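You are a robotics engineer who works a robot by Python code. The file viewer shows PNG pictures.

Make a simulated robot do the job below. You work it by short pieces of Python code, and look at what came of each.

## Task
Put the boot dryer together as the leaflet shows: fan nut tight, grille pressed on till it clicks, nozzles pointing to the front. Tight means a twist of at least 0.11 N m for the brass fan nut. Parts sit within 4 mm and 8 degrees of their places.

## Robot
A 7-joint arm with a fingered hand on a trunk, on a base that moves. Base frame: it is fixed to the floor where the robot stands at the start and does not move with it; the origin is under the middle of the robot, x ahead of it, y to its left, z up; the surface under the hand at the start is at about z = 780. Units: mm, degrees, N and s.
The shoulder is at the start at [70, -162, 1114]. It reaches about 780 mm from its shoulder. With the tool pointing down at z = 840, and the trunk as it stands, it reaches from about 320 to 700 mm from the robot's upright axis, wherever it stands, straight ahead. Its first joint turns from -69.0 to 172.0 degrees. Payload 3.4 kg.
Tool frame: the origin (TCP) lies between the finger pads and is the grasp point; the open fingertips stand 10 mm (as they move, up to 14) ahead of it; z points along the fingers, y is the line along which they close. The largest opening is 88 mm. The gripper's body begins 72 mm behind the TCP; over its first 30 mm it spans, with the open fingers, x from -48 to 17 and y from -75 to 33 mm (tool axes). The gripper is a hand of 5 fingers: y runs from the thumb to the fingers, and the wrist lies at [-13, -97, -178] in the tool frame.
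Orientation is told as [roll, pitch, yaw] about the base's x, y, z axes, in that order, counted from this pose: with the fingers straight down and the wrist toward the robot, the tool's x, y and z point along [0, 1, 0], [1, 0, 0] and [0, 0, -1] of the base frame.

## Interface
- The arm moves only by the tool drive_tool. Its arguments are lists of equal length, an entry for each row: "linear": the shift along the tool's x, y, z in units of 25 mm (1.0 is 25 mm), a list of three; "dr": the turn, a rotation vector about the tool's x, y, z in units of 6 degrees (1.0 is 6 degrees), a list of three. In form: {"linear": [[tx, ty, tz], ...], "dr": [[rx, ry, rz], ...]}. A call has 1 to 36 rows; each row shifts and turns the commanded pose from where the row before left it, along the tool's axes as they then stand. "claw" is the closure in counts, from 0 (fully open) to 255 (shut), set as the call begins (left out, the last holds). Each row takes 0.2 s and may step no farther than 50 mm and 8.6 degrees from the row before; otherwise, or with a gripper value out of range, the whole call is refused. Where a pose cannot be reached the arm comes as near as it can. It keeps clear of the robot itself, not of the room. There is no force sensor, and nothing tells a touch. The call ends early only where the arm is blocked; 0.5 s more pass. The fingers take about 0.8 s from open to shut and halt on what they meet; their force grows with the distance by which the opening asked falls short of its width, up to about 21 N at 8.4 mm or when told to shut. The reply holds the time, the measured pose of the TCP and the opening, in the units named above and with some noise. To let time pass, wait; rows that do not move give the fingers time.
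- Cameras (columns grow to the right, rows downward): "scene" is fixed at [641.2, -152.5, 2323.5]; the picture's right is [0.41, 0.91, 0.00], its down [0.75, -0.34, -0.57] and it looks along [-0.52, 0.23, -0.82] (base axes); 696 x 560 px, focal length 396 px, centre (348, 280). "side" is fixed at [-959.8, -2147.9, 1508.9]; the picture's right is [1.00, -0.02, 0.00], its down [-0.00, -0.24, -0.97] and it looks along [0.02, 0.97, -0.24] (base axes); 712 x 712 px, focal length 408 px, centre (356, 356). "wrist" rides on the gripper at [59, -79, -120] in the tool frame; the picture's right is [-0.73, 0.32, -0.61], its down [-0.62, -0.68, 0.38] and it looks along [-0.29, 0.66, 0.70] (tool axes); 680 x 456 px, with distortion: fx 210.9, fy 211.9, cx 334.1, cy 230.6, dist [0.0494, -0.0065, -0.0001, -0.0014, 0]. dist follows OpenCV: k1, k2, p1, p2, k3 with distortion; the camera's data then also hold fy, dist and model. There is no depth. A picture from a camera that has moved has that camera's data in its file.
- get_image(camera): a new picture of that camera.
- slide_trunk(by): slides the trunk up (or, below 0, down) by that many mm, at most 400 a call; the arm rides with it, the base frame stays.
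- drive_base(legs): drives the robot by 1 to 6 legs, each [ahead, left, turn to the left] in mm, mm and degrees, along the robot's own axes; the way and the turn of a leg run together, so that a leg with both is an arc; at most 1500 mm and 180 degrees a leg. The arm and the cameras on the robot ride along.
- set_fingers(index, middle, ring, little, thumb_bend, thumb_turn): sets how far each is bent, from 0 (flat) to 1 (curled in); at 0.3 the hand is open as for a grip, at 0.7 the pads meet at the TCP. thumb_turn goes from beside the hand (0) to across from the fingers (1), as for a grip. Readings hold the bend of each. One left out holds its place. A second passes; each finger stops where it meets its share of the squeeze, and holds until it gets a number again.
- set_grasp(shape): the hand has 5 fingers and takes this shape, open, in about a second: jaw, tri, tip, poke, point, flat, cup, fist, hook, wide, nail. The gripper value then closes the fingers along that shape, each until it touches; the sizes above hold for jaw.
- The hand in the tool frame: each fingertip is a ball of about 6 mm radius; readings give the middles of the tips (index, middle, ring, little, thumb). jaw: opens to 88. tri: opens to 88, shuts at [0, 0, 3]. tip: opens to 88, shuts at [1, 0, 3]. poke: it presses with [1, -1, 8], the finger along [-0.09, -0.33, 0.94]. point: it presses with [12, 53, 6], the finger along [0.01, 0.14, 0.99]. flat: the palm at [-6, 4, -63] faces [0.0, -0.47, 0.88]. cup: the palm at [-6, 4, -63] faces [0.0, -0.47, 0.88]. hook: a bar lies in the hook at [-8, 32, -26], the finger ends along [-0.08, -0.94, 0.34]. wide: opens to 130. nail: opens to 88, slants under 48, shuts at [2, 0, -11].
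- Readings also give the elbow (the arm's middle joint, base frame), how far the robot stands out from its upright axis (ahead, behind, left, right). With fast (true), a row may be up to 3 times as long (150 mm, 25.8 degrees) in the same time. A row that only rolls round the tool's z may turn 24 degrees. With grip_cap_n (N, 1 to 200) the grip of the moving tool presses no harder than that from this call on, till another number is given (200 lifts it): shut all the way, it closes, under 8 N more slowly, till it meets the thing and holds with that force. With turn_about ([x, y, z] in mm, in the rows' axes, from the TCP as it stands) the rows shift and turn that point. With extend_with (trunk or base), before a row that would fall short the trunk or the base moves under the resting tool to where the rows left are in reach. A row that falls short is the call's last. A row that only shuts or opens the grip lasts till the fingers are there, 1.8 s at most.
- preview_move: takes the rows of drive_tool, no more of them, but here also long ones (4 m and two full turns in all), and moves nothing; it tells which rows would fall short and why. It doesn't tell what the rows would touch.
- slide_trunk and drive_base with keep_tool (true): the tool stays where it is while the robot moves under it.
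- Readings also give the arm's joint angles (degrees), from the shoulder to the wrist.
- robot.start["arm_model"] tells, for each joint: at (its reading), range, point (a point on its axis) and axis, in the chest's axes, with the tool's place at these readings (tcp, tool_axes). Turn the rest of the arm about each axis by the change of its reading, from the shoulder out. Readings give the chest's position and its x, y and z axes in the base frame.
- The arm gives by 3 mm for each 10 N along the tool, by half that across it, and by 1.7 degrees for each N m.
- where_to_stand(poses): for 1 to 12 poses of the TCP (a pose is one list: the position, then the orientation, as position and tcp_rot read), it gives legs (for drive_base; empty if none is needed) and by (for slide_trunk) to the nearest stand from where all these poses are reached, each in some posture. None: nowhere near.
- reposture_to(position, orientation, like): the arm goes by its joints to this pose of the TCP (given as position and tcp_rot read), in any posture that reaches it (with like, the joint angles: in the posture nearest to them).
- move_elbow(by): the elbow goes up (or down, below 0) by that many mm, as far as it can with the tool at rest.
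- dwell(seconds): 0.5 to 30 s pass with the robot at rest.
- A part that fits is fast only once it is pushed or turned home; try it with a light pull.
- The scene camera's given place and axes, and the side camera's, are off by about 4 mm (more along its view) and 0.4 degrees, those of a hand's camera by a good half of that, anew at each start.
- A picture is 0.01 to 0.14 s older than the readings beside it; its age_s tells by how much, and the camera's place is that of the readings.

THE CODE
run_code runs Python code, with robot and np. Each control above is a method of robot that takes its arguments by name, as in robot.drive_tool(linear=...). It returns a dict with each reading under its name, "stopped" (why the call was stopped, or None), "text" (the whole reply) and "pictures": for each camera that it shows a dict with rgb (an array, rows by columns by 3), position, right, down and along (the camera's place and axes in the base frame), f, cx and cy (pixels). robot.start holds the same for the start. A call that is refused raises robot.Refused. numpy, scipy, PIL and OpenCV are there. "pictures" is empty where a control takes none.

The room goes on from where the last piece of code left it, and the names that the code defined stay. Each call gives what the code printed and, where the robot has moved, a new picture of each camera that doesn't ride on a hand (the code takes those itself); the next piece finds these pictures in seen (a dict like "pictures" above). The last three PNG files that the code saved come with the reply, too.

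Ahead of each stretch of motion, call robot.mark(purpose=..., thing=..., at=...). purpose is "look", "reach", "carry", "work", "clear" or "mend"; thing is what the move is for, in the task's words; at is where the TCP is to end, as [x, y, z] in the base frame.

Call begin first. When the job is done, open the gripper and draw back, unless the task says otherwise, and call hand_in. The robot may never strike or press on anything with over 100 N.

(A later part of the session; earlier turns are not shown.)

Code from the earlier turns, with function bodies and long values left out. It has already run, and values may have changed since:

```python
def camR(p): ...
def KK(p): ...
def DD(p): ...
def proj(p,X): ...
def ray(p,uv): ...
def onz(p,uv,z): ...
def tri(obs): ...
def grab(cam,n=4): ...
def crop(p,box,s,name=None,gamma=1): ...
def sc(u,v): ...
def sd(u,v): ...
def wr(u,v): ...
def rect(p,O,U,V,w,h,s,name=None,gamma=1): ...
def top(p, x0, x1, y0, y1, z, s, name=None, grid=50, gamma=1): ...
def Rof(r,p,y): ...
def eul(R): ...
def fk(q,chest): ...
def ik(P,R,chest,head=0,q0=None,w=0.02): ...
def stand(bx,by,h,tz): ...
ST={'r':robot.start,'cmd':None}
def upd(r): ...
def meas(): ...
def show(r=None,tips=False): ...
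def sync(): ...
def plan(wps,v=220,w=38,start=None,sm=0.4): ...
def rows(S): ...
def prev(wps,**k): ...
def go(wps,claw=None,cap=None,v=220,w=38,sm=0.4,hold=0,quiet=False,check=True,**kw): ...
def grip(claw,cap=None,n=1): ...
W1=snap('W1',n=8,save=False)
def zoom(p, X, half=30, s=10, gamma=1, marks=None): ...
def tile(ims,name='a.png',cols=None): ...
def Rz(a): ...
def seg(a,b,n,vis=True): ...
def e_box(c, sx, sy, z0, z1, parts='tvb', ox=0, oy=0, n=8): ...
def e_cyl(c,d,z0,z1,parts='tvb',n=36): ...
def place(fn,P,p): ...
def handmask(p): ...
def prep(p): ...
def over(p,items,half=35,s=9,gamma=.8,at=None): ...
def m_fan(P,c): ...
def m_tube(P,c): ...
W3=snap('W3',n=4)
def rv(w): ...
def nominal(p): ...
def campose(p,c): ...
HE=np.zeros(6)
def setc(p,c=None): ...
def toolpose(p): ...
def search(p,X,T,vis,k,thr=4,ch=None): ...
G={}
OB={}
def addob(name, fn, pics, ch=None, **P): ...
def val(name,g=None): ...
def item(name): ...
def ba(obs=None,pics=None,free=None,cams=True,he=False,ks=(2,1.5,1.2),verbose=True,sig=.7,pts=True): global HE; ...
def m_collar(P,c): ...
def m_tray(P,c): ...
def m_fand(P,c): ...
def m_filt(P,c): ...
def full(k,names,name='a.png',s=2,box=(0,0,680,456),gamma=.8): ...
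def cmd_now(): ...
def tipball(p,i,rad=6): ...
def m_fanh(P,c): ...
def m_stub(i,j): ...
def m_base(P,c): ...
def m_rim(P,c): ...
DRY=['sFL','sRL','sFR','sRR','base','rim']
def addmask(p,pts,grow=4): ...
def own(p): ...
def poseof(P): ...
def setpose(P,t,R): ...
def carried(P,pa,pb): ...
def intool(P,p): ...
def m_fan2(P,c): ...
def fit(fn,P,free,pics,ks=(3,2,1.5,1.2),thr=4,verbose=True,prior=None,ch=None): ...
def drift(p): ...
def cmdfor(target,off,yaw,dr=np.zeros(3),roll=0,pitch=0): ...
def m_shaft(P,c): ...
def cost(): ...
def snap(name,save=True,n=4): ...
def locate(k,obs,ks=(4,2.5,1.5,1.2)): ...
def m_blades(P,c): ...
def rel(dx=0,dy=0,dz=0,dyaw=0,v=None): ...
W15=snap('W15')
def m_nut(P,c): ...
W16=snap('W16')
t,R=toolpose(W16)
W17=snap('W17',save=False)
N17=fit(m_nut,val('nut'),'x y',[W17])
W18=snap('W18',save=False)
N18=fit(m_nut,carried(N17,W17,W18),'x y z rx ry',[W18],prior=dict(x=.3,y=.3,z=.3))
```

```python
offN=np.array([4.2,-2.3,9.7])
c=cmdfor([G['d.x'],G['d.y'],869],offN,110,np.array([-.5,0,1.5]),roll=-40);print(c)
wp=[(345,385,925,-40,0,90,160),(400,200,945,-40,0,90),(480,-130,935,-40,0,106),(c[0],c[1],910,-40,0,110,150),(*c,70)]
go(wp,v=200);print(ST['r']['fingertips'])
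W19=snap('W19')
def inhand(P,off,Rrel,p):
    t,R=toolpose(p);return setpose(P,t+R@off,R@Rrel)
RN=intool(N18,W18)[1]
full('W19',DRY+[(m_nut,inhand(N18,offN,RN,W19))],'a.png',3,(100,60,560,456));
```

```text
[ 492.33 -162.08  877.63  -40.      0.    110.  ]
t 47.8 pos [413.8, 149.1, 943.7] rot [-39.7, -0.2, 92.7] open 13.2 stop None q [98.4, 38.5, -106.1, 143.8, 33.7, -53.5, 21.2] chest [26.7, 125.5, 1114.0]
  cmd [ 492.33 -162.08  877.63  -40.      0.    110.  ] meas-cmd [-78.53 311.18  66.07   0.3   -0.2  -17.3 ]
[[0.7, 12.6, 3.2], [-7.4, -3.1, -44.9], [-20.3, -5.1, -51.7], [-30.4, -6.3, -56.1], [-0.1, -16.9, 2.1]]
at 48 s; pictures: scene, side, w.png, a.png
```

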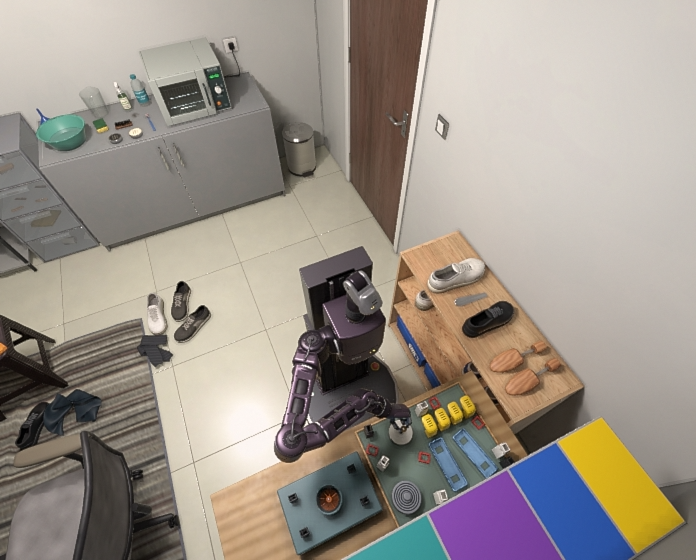

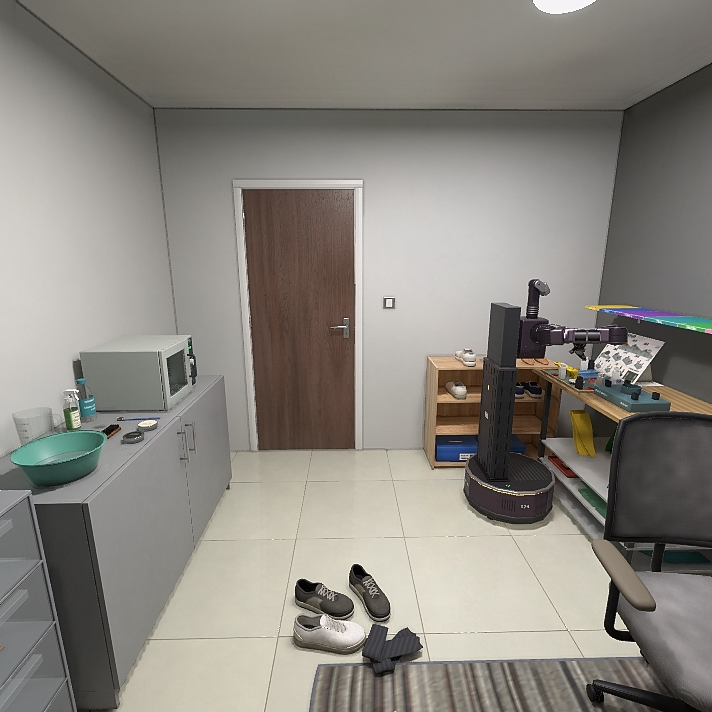

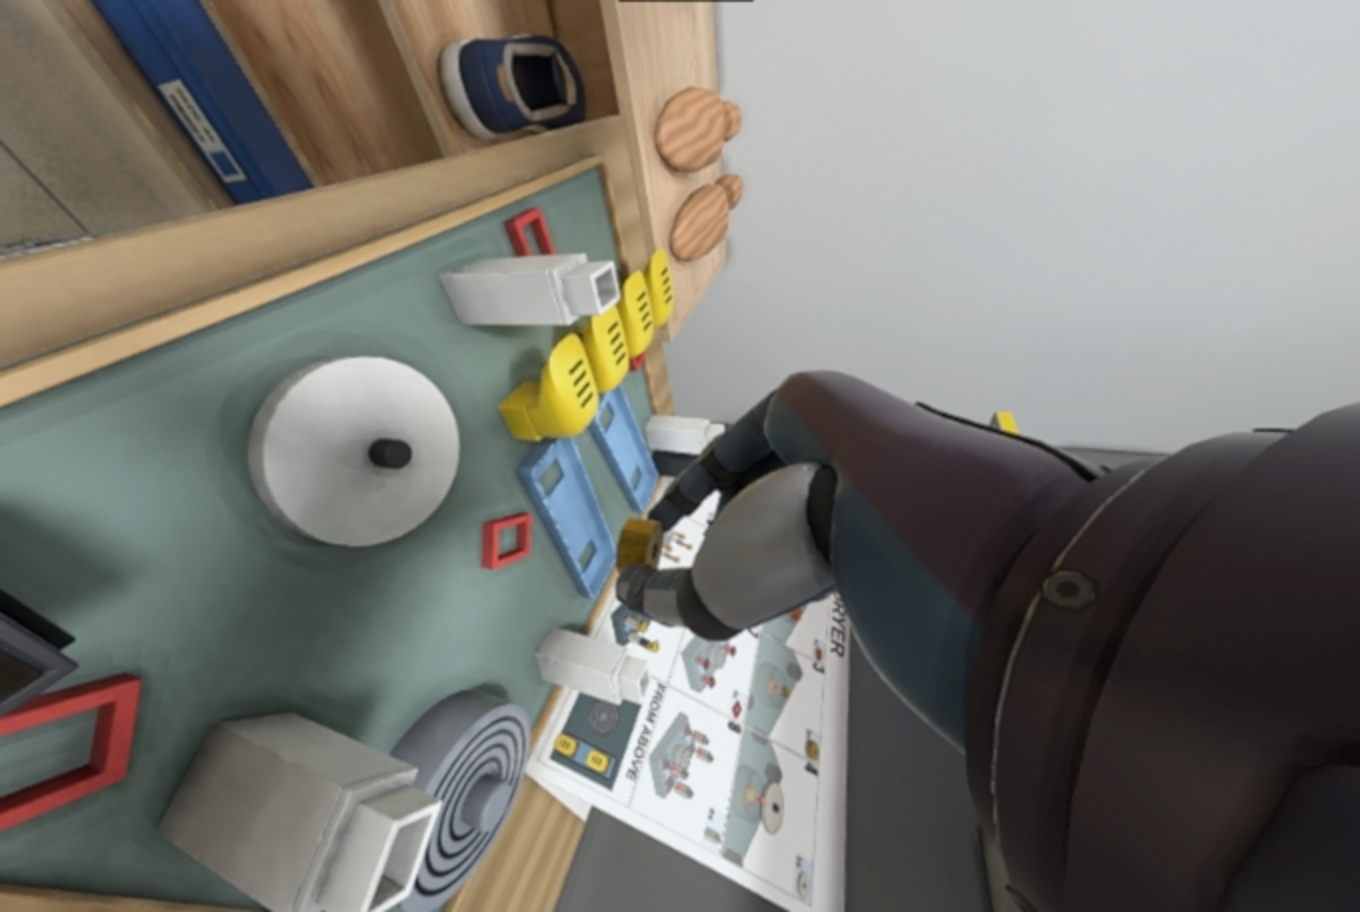

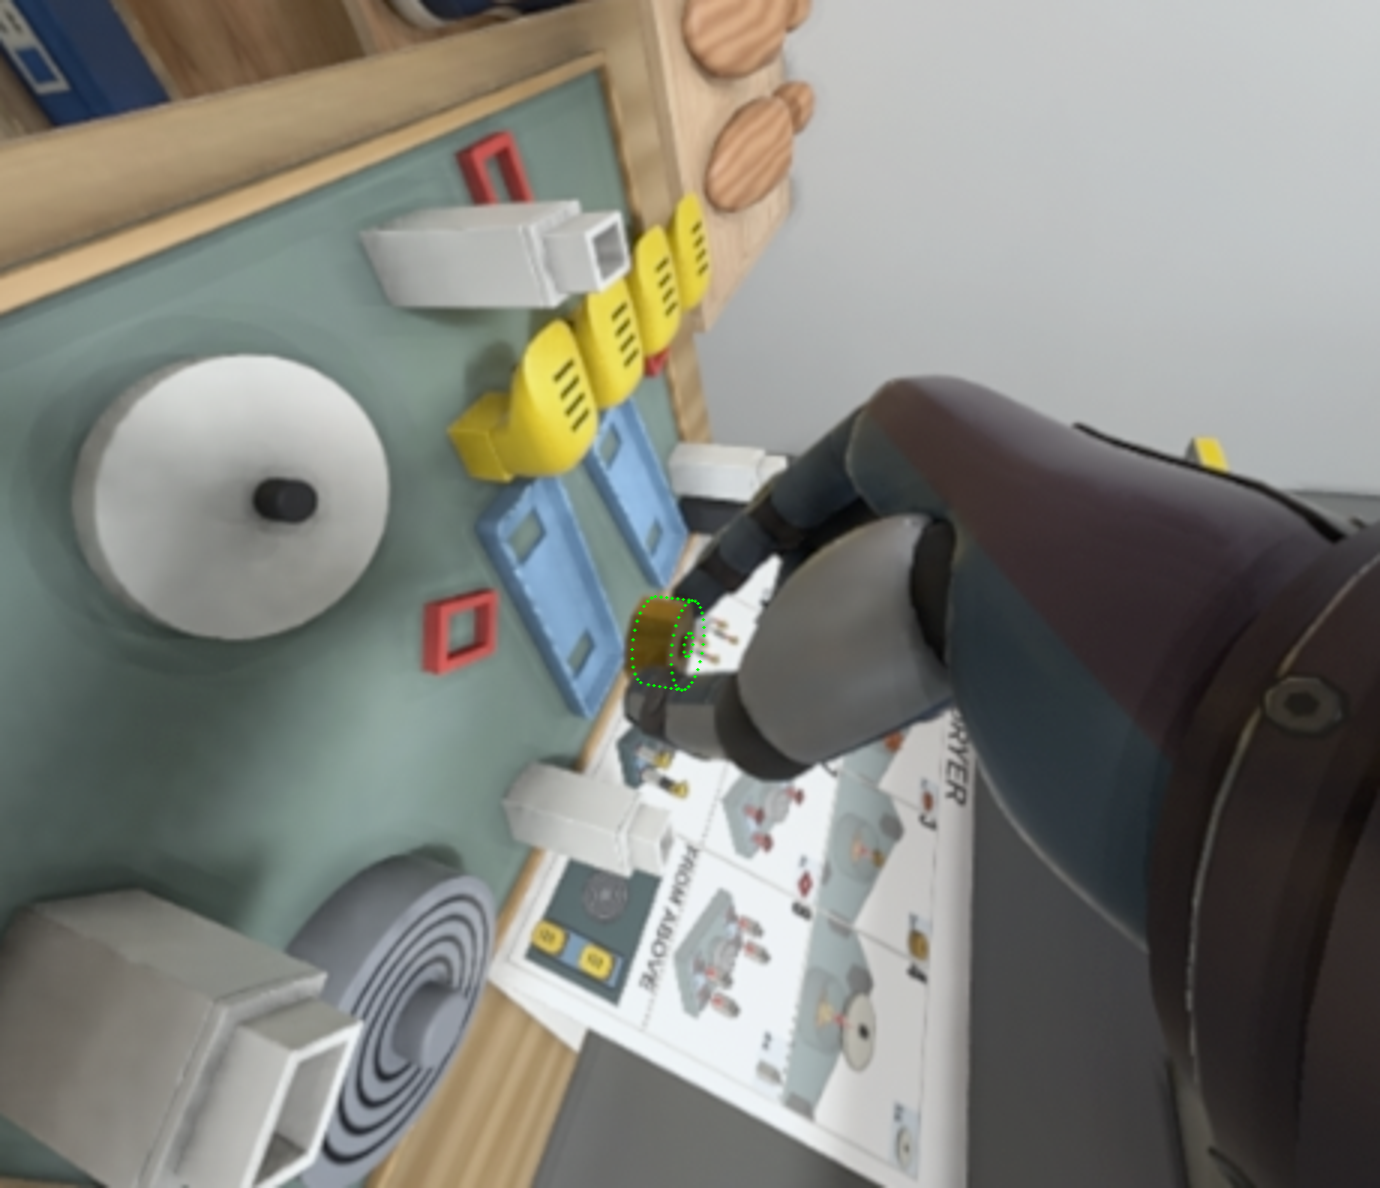

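```python
print(ST['r']['text'])
def resync():
    sync();E=cmd_now();ST['cmd'][:3]=E.mean((0,1));print('cmd',ST['cmd'],'meas',meas())
resync();W19['cmd']=ST['cmd'].copy()
def go(wps,claw=None,cap=None,v=220,w=38,sm=0.4,hold=0,quiet=False,check=True,**kw):
    S=plan(wps,v=v,w=w,sm=sm);L,D=rows(S)
    L+=[[0,0,0]]*hold;D+=[[0,0,0]]*hold
    if check and len(L)<=36 and 'extend_with' not in kw:
        t=robot.preview_move(linear=L,dr=D)['text']
        if not t.startswith('every row'): raise RuntimeError(t)
    if claw is not None: kw['claw']=int(claw)
    if cap is not None: kw['grip_cap_n']=cap
    for i in range(0,len(L),36):
        r=upd(robot.drive_tool(linear=L[i:i+36],dr=D[i:i+36],**kw))
        e=S[min(i+36,len(S)-1)]
        if r['stopped'] or not r['text'].startswith('time') or np.linalg.norm(meas()[:3]-e[:3])>15 or abs((meas()[5]-e[5]+180)%360-180)>3:
            print(r['text']);resync();raise RuntimeError('move ended short')
    ST['cmd']=S[-1].copy()
    if not quiet: show()
    return r
N19=fit(m_nut,inhand(N18,offN,RN,W19),'x y z rx ry',[W19],prior=dict(x=.5,y=.5,z=.5),ks=(2,1.5,1.2));print(intool(N19,W19))
tile([over(W19,[(m_nut,N19)],25,14,.6),zoom(W19,(320,272),25,14,.6)])
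prev([(490,90,940,-40,0,92),(505,-100,930,-40,0,104),(c[0],c[1],910,-40,0,110,150),(*c,70)])
```

```text
time: 47.8
position: [413.8, 149.1, 943.7]
tcp_rot: [-39.7, -0.2, 92.7]
opening: 13.2
shape: tip
bend: [0.63, 0.97, 0.99, 1.0, 0.61, 1.0]
fingertips: [[0.7, 12.6, 3.2], [-7.4, -3.1, -44.9], [-20.3, -5.1, -51.7], [-30.4, -6.3, -56.1], [-0.1, -16.9, 2.1]]
joint angles: [98.4, 38.5, -106.1, 143.8, 33.7, -53.5, 21.2]
elbow: [352.9, -206.3, 1142.4]
out of reach, approached as far as the arm can: row 11 (row 11: joint 4 at its end (1 is at the shoulder); short by 41.0 mm and 2.0 degrees)
joints allow a turn about the tool's z of: [0.0, -170.0]
trunk travel left (down, up): [-600.0, 340.0]
robot x, y, heading: [19.9, 126.7, 0.0]
stands out: [404.0, 261.0, 261.0, 400.0]
chest position: [26.7, 125.5, 1114.0]
chest axes: [[1.0, 0.0, -0.0008], [0.0, 1.0, 0.0008], [0.0008, -0.0007, 1.0]]
cmd [413.81 149.51 942.66 -39.7   -0.2   92.7 ] meas [413.8 149.1 943.7 -39.7  -0.2  92.7]
x=416.01(0.70) y=146.62(0.59) z=933.71(0.35) rx=-4.04(1.34) ry=-12.67(1.33) | n 30 res 0.23
(array([ 3.87, -2.92,  9.62]), array([[-0.89,  0.04, -0.46],
       [ 0.  ,  1.  ,  0.08],
       [ 0.46,  0.07, -0.89]]))
14 rows: every row is in reach
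fingertips at the last pose, as now bent (base frame): [[490.0, -151.0, 876.0], [471.0, -173.0, 918.0], [478.0, -173.0, 932.0], [482.0, -172.0, 942.0], [500.0, -178.0, 877.0]]
at 48 s; pictures: scene, side, a.png
```

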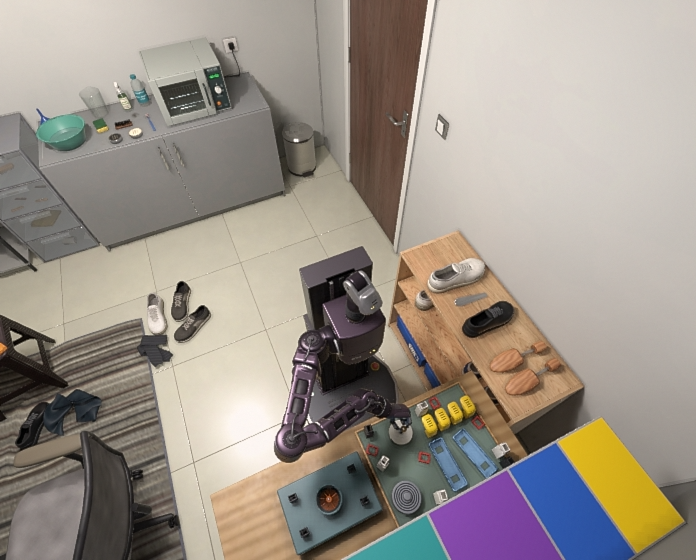

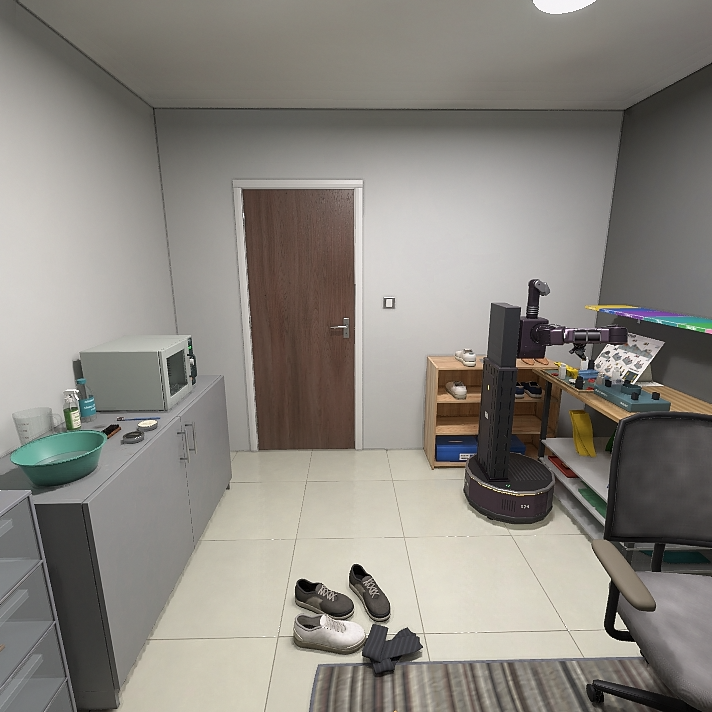

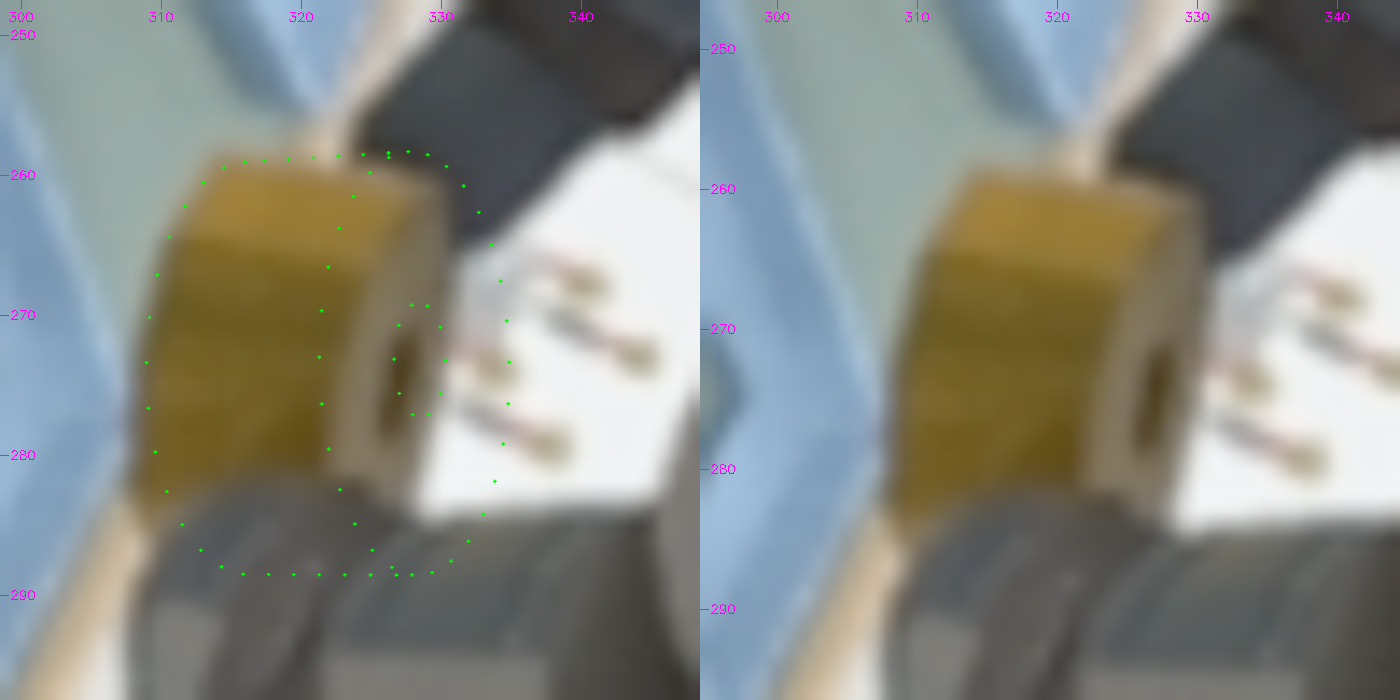

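```python
robot.mark(purpose='mend',thing='fan nut',at=[472,143,798])
go([(468,143,870,-40,0,66,200),(472,143,812,-40,0,60,180),(472,143,797,-40,0,60,60)],w=40,sm=.3);print(ST['r']['fingertips'])
W20=snap('W20')
tile([zoom(W20,(320,272),30,12,.6)])
```

```text
t 49.9 pos [471.6, 142.9, 798.5] rot [-40.3, 0.1, 60.0] open 11.4 stop None q [72.3, 24.3, -110.2, 122.3, 7.2, -78.1, 42.9] chest [25.1, 125.6, 1114.7]
  cmd [472. 143. 797. -40.   0.  60.] meas-cmd [-0.4 -0.1  1.5 -0.3  0.1  0. ]
[[-0.7, 11.4, 4.3], [-7.4, -3.1, -44.9], [-21.1, -5.4, -51.6], [-31.0, -6.9, -57.1], [-0.1, -16.9, 2.1]]
at 50 s; pictures: scene, side, w.png, a.png
```

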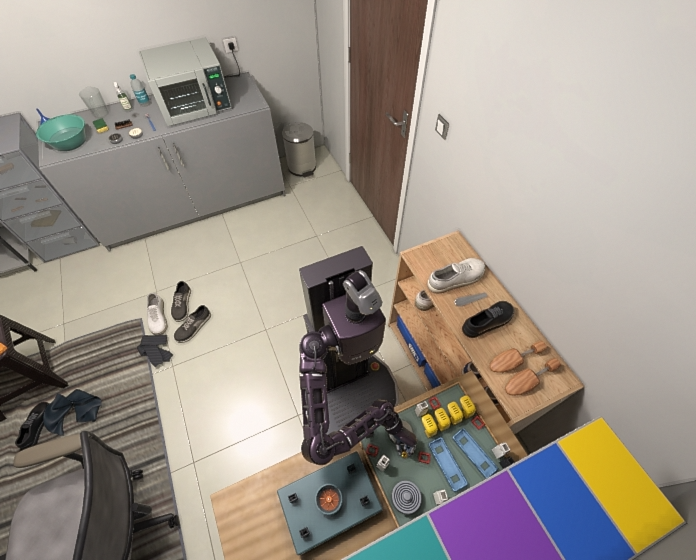

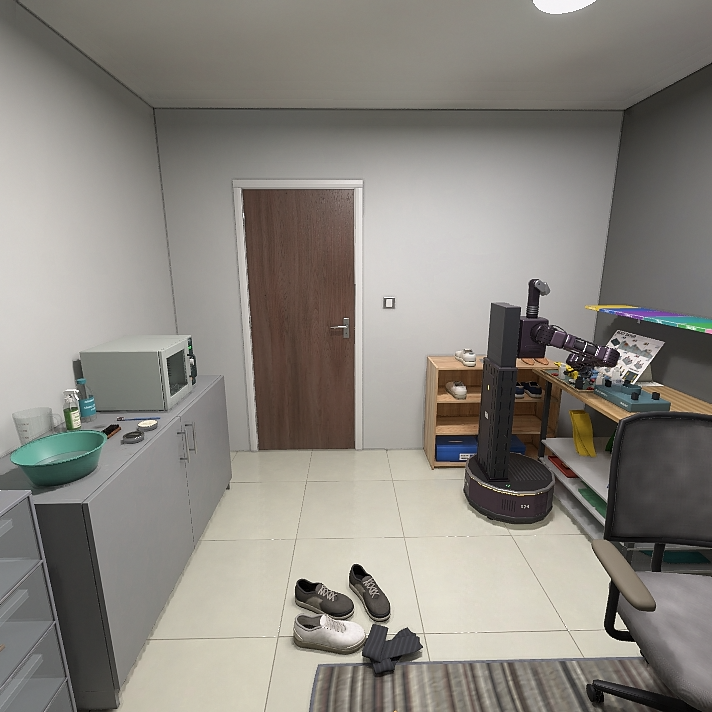

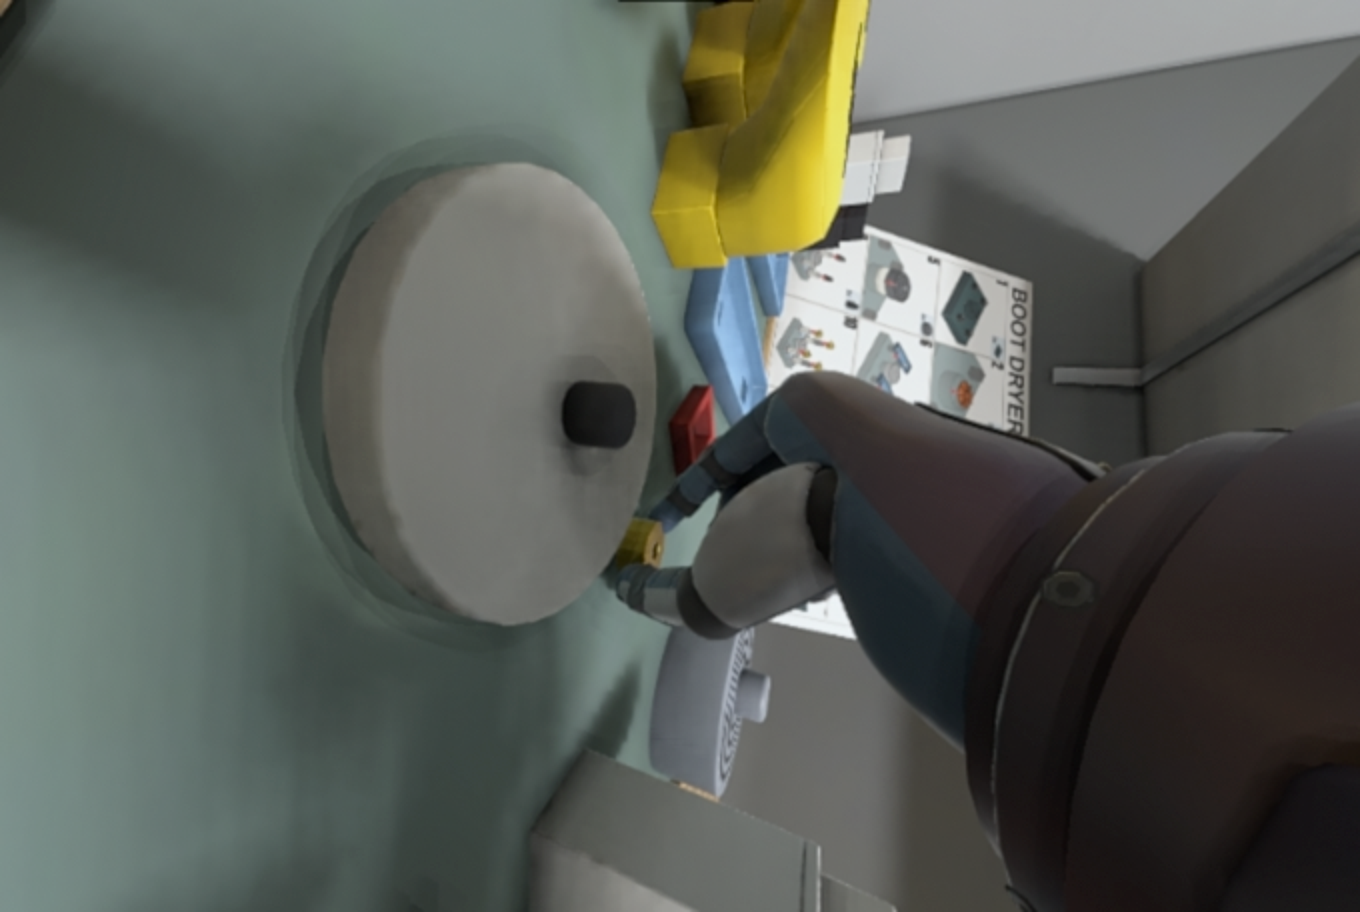

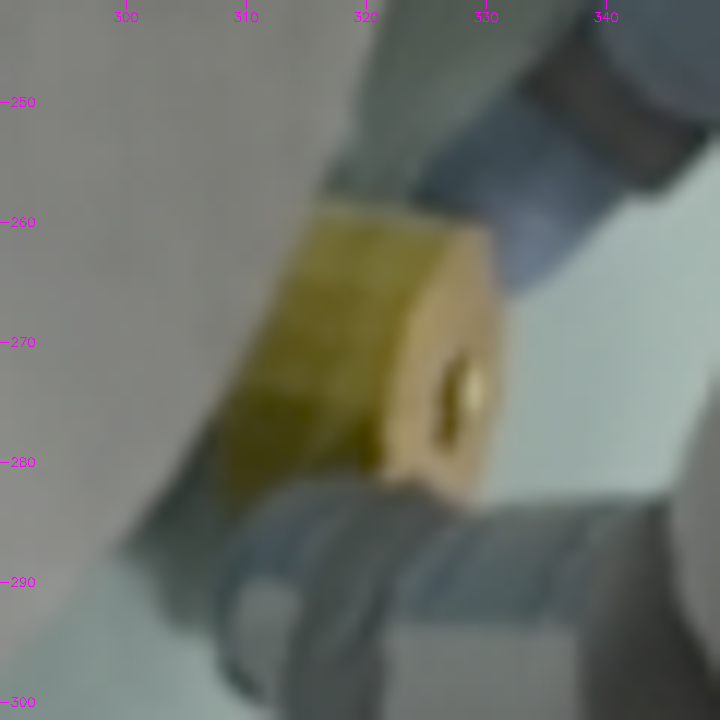

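```python
grip(165,n=2)
go([(470,143,815,-34,0,63,60),(472,141,835,0,0,80)],w=40)
r=upd(robot.set_grasp(shape='nail'));show(tips=True)
go([(472,141,822,0,0,80)],claw=160,v=20);print(ST['r']['fingertips'],ST['r']['bend'])
W21=snap('W21');
for o in('cB','filt','t1'): OB[o]['pics'].append('W21')
OB['filt']['pics']+=['W19','W20'];OB['cB']['pics']+=['W19']
ba(obs=['filt'],cams=False,ks=(4,3,2),free=['filt.h','filt.H','filt.d','filt.D'])
full('W21',['cB','filt','t1',(m_nut,{**val('nut'),'x':474,'y':140})],'a.png',3,(0,100,460,400));
```

```text
t 51.3 pos [471.7, 142.8, 798.7] rot [-40.3, 0.1, 60.0] open 30.6 stop None q [72.3, 24.3, -110.2, 122.3, 7.2, -78.1, 42.8] chest [25.1, 125.6, 1114.7]
  cmd [472. 143. 797. -40.   0.  60.] meas-cmd [-0.3 -0.2  1.7 -0.3  0.1  0. ]
  tips [[0.4, 21.9, 4.8], [-7.3, -3.3, -39.6], [-21.5, -5.9, -46.1], [-29.7, -6.9, -52.5], [0.3, -22.4, 3.1]] bend [0.55, 0.93, 0.95, 0.97, 0.56, 1.0]
t 53.6 pos [472.3, 140.2, 835.1] rot [-0.4, 0.0, 80.2] open 30.0 stop None q [92.5, 32.6, -113.3, 105.5, 93.3, -31.7, -12.1] chest [26.3, 125.2, 1110.3]
  cmd [472. 141. 835.   0.   0.  80.] meas-cmd [ 0.3 -0.8  0.1 -0.4  0.   0.2]
t 54.5 pos [472.3, 140.0, 835.5] rot [-0.4, 0.1, 80.2] open 83.2 stop None q [92.5, 32.7, -113.3, 105.5, 93.3, -31.8, -12.0] chest [26.3, 125.2, 1110.3]
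  cmd [472. 141. 835.   0.   0.  80.] meas-cmd [ 0.3 -1.   0.5 -0.4  0.1  0.2]
  tips [[-0.3, 49.1, 1.3], [-8.2, -3.0, -39.7], [-21.5, -5.9, -46.1], [-29.7, -6.9, -52.5], [-0.4, -49.2, 2.5]] bend [0.3, 0.93, 0.95, 0.96, 0.33, 0.98]
t 57.2 pos [472.9, 140.9, 822.4] rot [-0.4, 0.1, 80.2] open 34.1 stop None q [91.2, 31.8, -115.1, 104.1, 92.5, -29.5, -12.5] chest [24.5, 125.2, 1115.1]
  cmd [472. 141. 822.   0.   0.  80.] meas-cmd [ 0.9 -0.1  0.4 -0.4  0.1  0.2]
[[1.3, 23.2, -11.1], [-8.2, -3.0, -39.7], [-21.1, -5.9, -46.5], [-30.7, -7.2, -51.6], [0.5, -22.4, -12.4]] [0.64, 0.93, 0.95, 0.96, 0.44, 1.0]
filt.D=86.39(0.14) filt.H=22.79(0.18) filt.d=12.91(0.24) filt.h=12.50(0.12)
res filt/W0:50:0.20 filt/W1:50:0.25 filt/W21:46:1.66 filt/W19:46:1.40 filt/W20:45:0.48
at 57 s; pictures: scene, side, w.png, a.png
```

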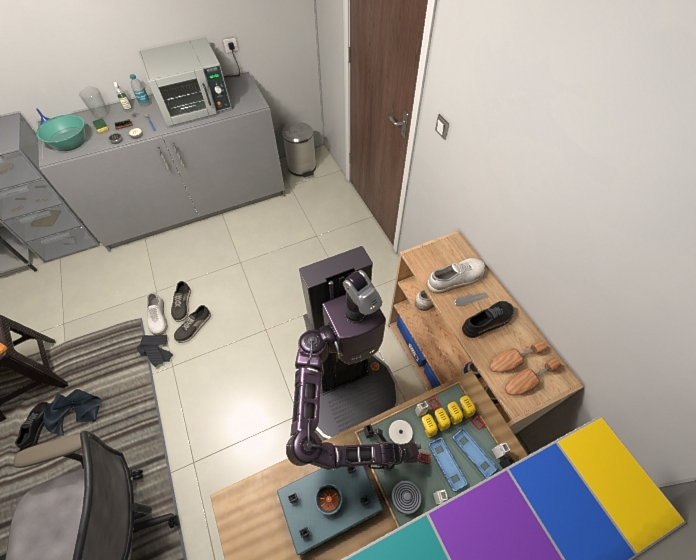

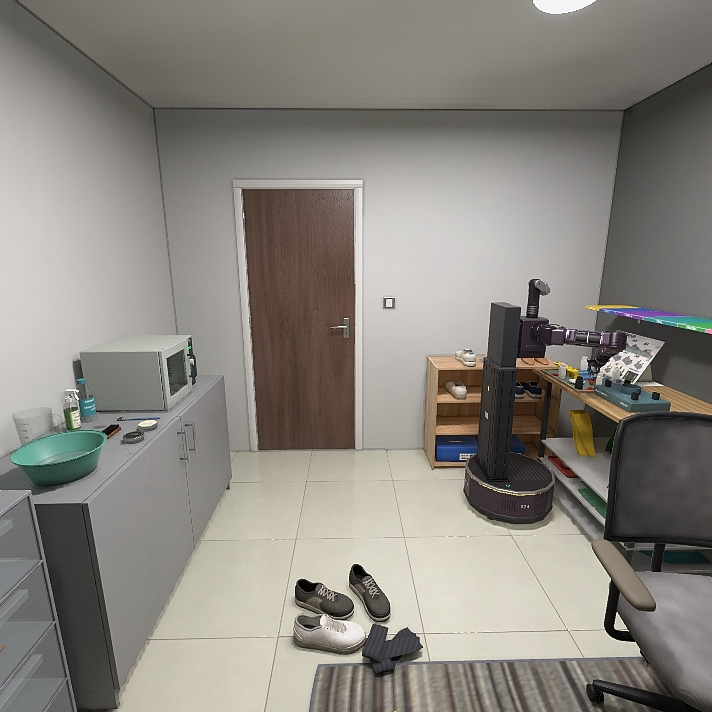

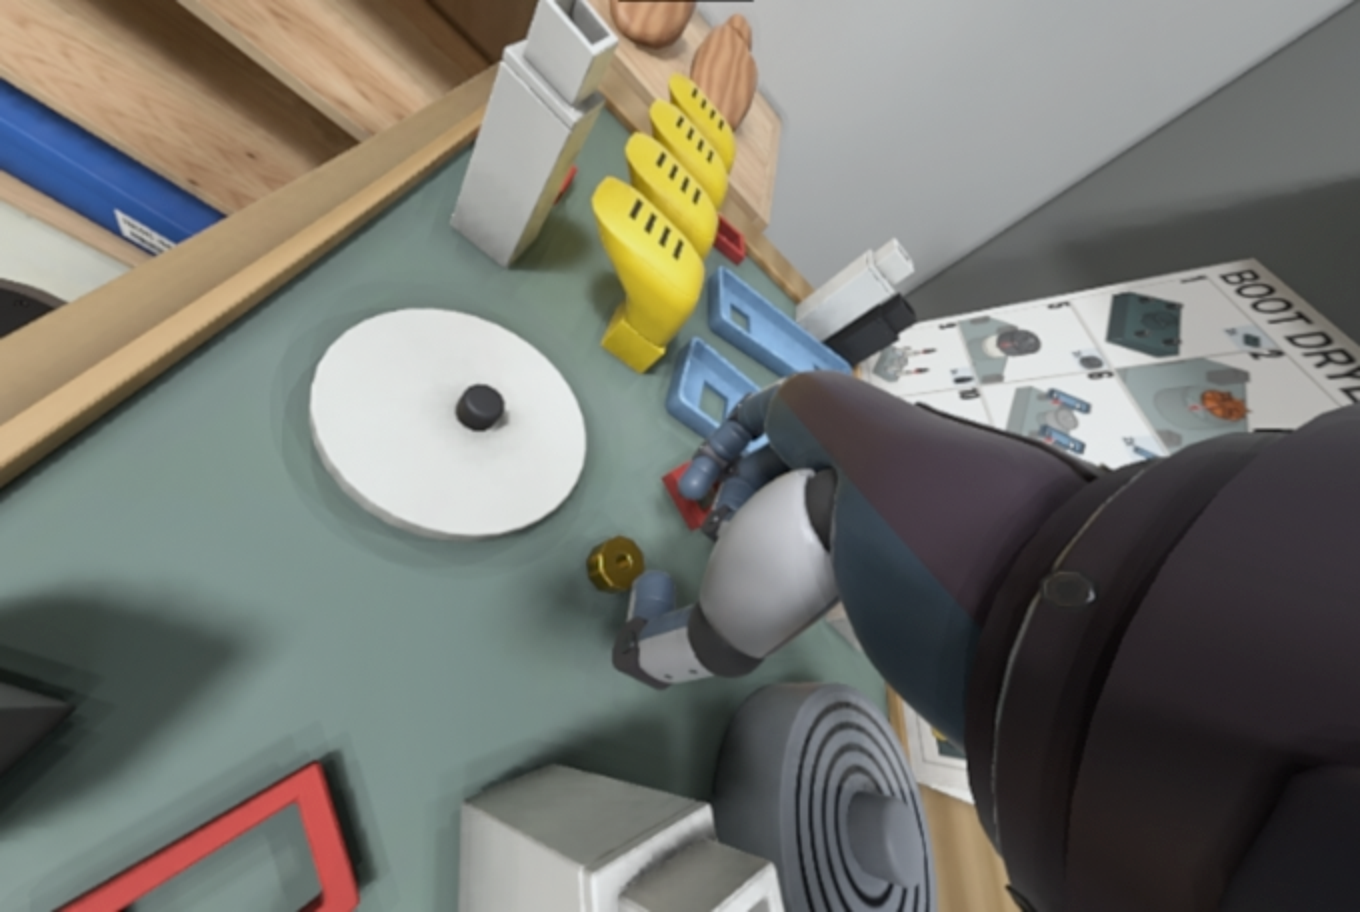

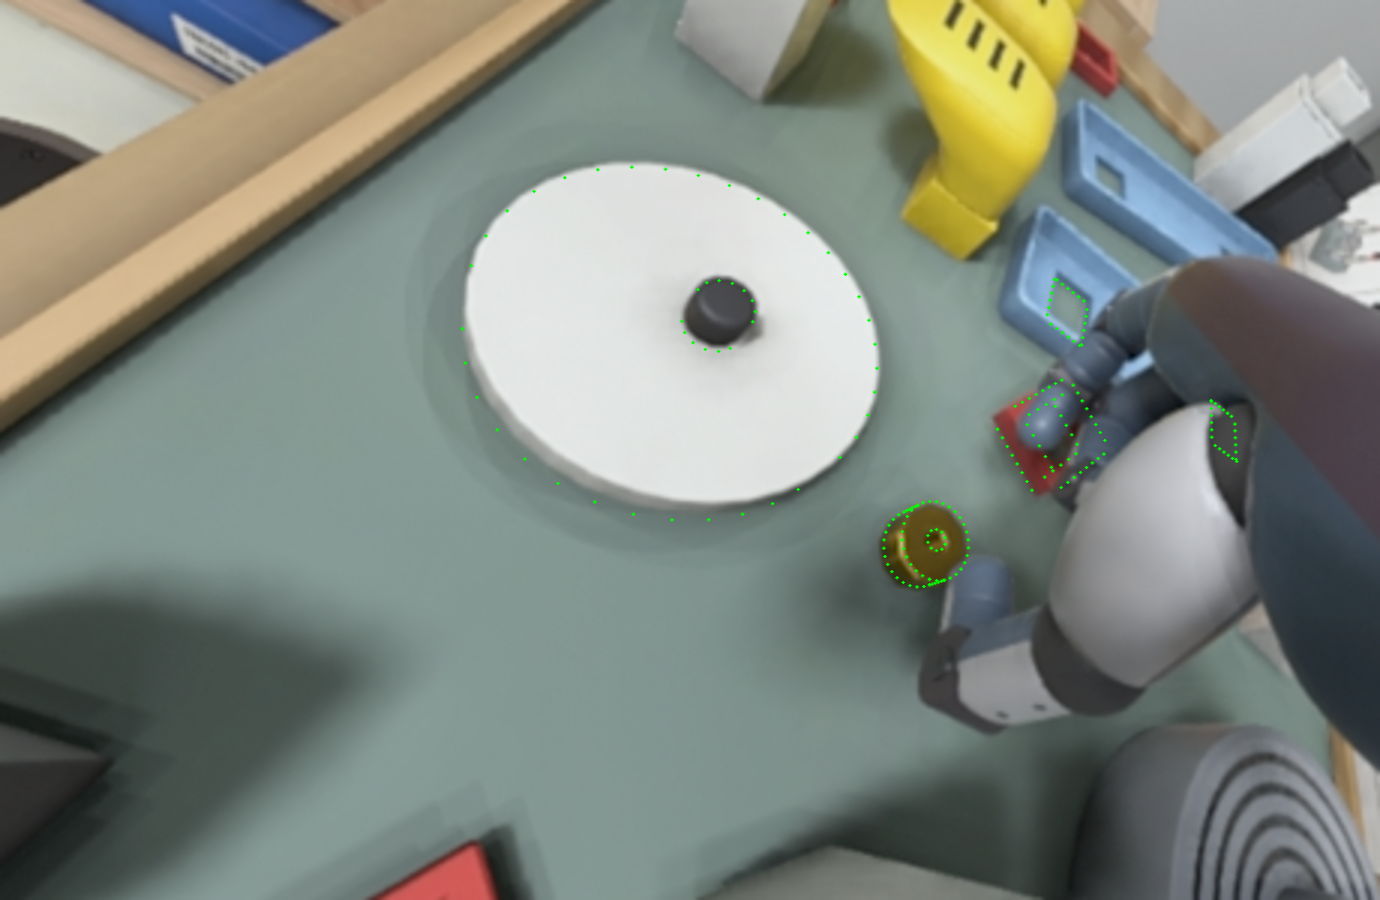

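```python
def m_filt(P,c): return e_cyl(c,P['D'],0,P['h'],'tb')+e_cyl(c,P['d'],P['h'],P['H'],'Tb',14)
OB['filt']['fn']=m_filt;OB['cB']['pics'].remove('W21');OB['t1']['pics'].remove('W21');OB['cA']['pics'].append('W21')
G['filt.h']=9;G['filt.D']=87.5
addob('nutB',m_nut,['W21'],None,x=474,y=140,z='zm',D='nut.D',h='nut.h',d='nut.d')
ba(obs=['filt'],pics=['W19','W20','W21'],ks=(4,3),free=['filt.h','filt.H','filt.d','filt.D'],verbose=False)
ba(he=True,ks=(2.5,1.5,1.2),verbose=False);print(HE,G['zm'],val('filt'),val('nutB'),val('nut'));print(drift(W21))
def onx(p,uv,x=0):
    t,R=toolpose(p);o=R.T@(p['position']-t);d=R.T@ray(p,uv);return o+d*(x-o[0])/d[0]
print('thumb DIP',onx(W21,(319,325),.5),'tip',onx(W21,(326.5,297),.5))
tile([over(W21,[item('nutB')],25,14,.6),zoom(W21,(335,280),70,5,.6,[tipball(W21,i) for i in(0,4)]),over(W21,[item('filt')],87,4,.9),over(W20,[item('filt')],117,3,.9)],cols=2)
```

```text
[ 0.93 -0.44  0.69 -0.16 -0.24  0.18] 787.0231409831051 {'x': np.float64(399.0299753821098), 'y': np.float64(161.73267139671037), 'z': np.float64(787.0231409831051), 'D': np.float64(86.9144895654429), 'h': np.float64(12.955738631537056), 'd': np.float64(12.586317991479882), 'H': np.float64(23.870778494384012)} {'x': np.float64(474.0096092626376), 'y': np.float64(138.28344842288257), 'z': np.float64(787.0231409831051), 'D': np.float64(21.00648801495043), 'h': np.float64(10.081132801566131), 'd': np.float64(5.645867346163435)} {'x': np.float64(363.43776882749415), 'y': np.float64(387.6321735058306), 'z': np.float64(787.0231409831051), 'D': np.float64(21.00648801495043), 'h': np.float64(10.081132801566131), 'd': np.float64(5.645867346163435)}
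[ 0.09 -1.57  1.61 -0.44  0.03  0.12]
thumb DIP [  0.5  -41.57 -14.34] tip [  0.5  -24.13 -10.98]
at 57 s; pictures: a.png
```

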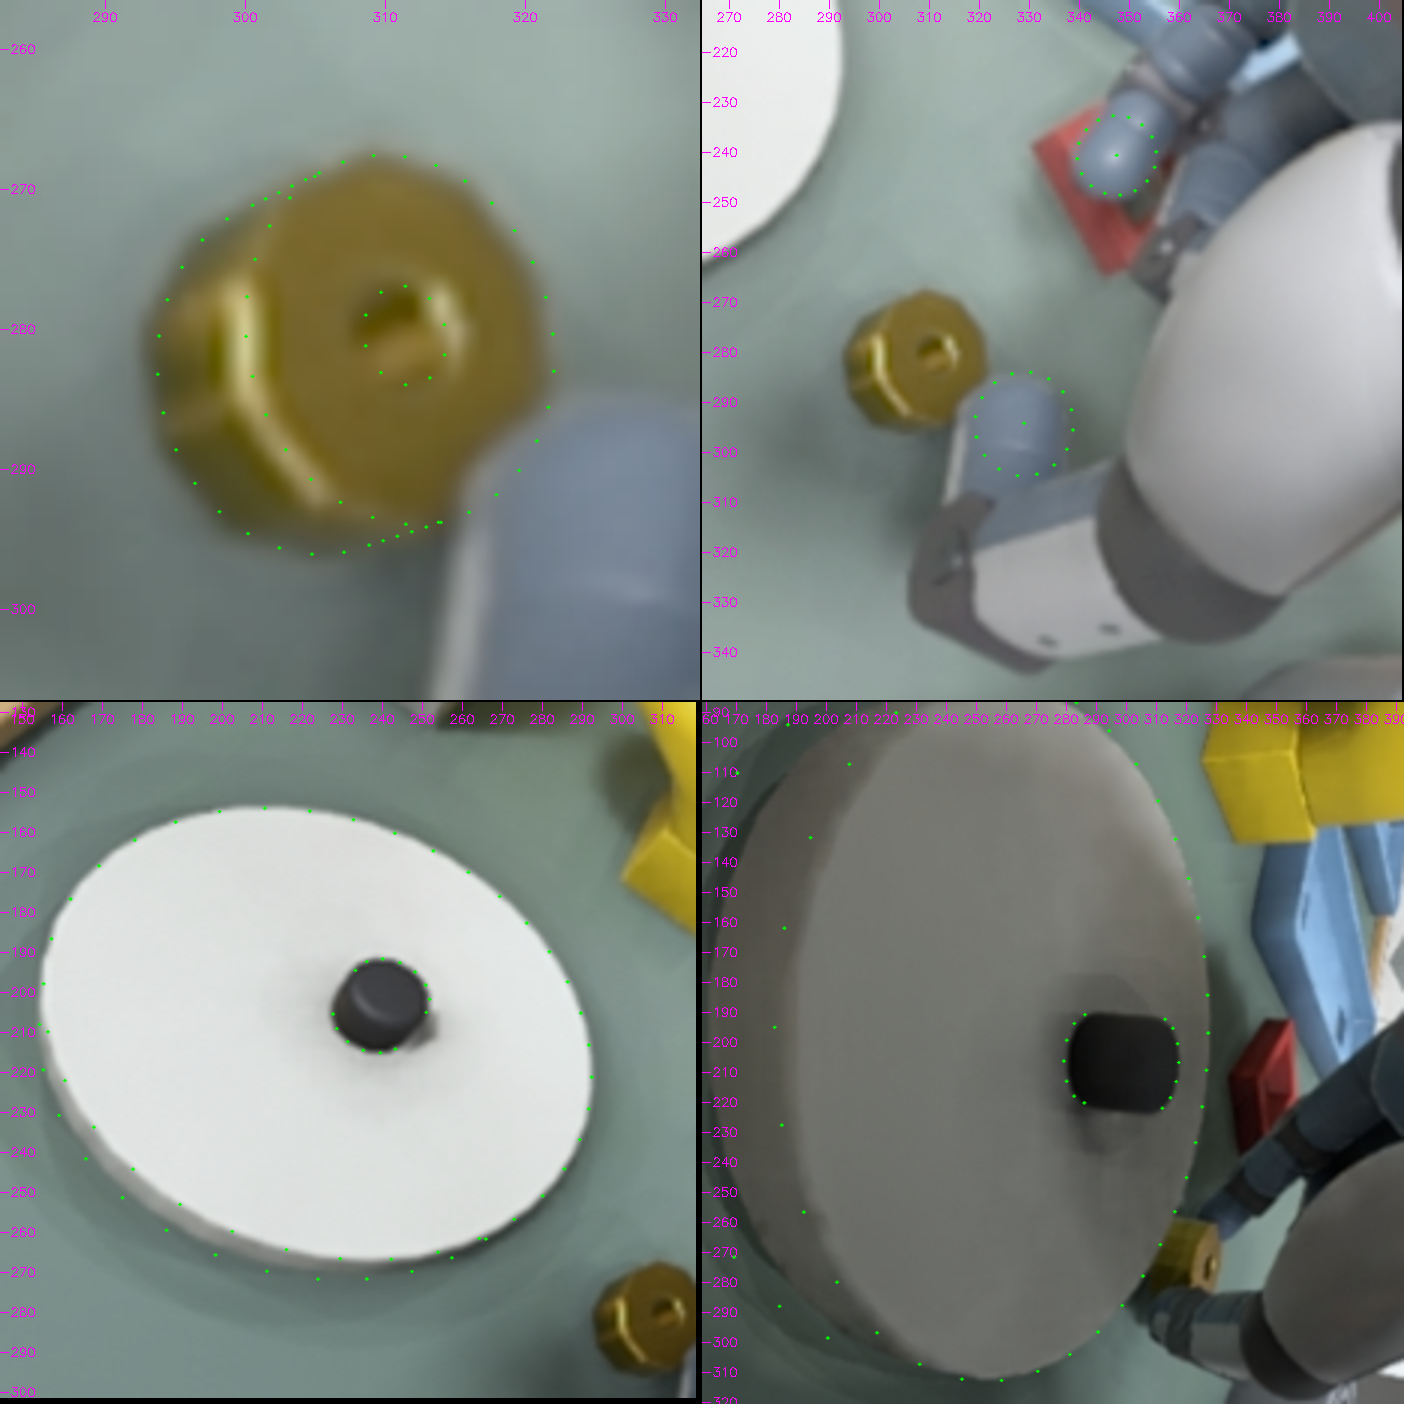

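```python
robot.mark(purpose='mend',thing='fan nut',at=[474,139,796])
r=upd(robot.set_grasp(shape='tri'))
N=val('nutB')
go([(N['x']-.1,N['y']+1.1,812,0,-2,80,15),(N['x']-.1,N['y']+1.1,794.4,0,-2,80,35)],claw=172);print(ST['r']['fingertips'])
W22=snap('W22',save=False);locate('W22',['filt','nutB','cA'],ks=(2.5,1.5,1.2))
t,R=toolpose(W22);print([t+R@np.array(W22['r']['fingertips'][i]) for i in(0,1,4)],intool(N,W22)[0])
tile([over(W22,[item('nutB')],40,10,.6),zoom(W22,[N['x'],N['y'],793],40,10,.6,[tipball(W22,i) for i in(0,1,4)])])
```

```text
t 60.3 pos [474.8, 138.7, 795.7] rot [-0.3, -1.6, 80.1] open 28.6 stop None q [86.6, 32.0, -114.9, 101.3, 92.1, -26.7, -16.2] chest [24.2, 125.2, 1115.2]
  cmd [473.91 139.38 794.4    0.    -2.    80.  ] meas-cmd [ 0.89 -0.68  1.3  -0.3   0.4   0.1 ]
[[7.7, 20.6, 4.1], [-6.1, 19.3, 2.9], [-21.1, -5.9, -46.5], [-29.3, -6.3, -52.5], [0.1, -19.7, 2.5]]

W22 c-HE [-0.46  0.04 -0.74  0.02 -0.01 -0.03] sd [0.06 0.06 0.14]
res filt/W22:58:0.29 nutB/W22:55:0.77 cA/W22:20:0.38
tool [474.16 138.14 797.27] [-0.29 -1.59 80.05] drift [ 0.25 -1.24  2.87 -0.29  0.41  0.05]
[array([470.18, 159.87, 793.7 ]), array([483.53, 156.17, 794.94]), array([470.68, 118.83, 794.22])] [ 0.22 -0.17 10.24]
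at 60 s; pictures: scene, side, a.png
```

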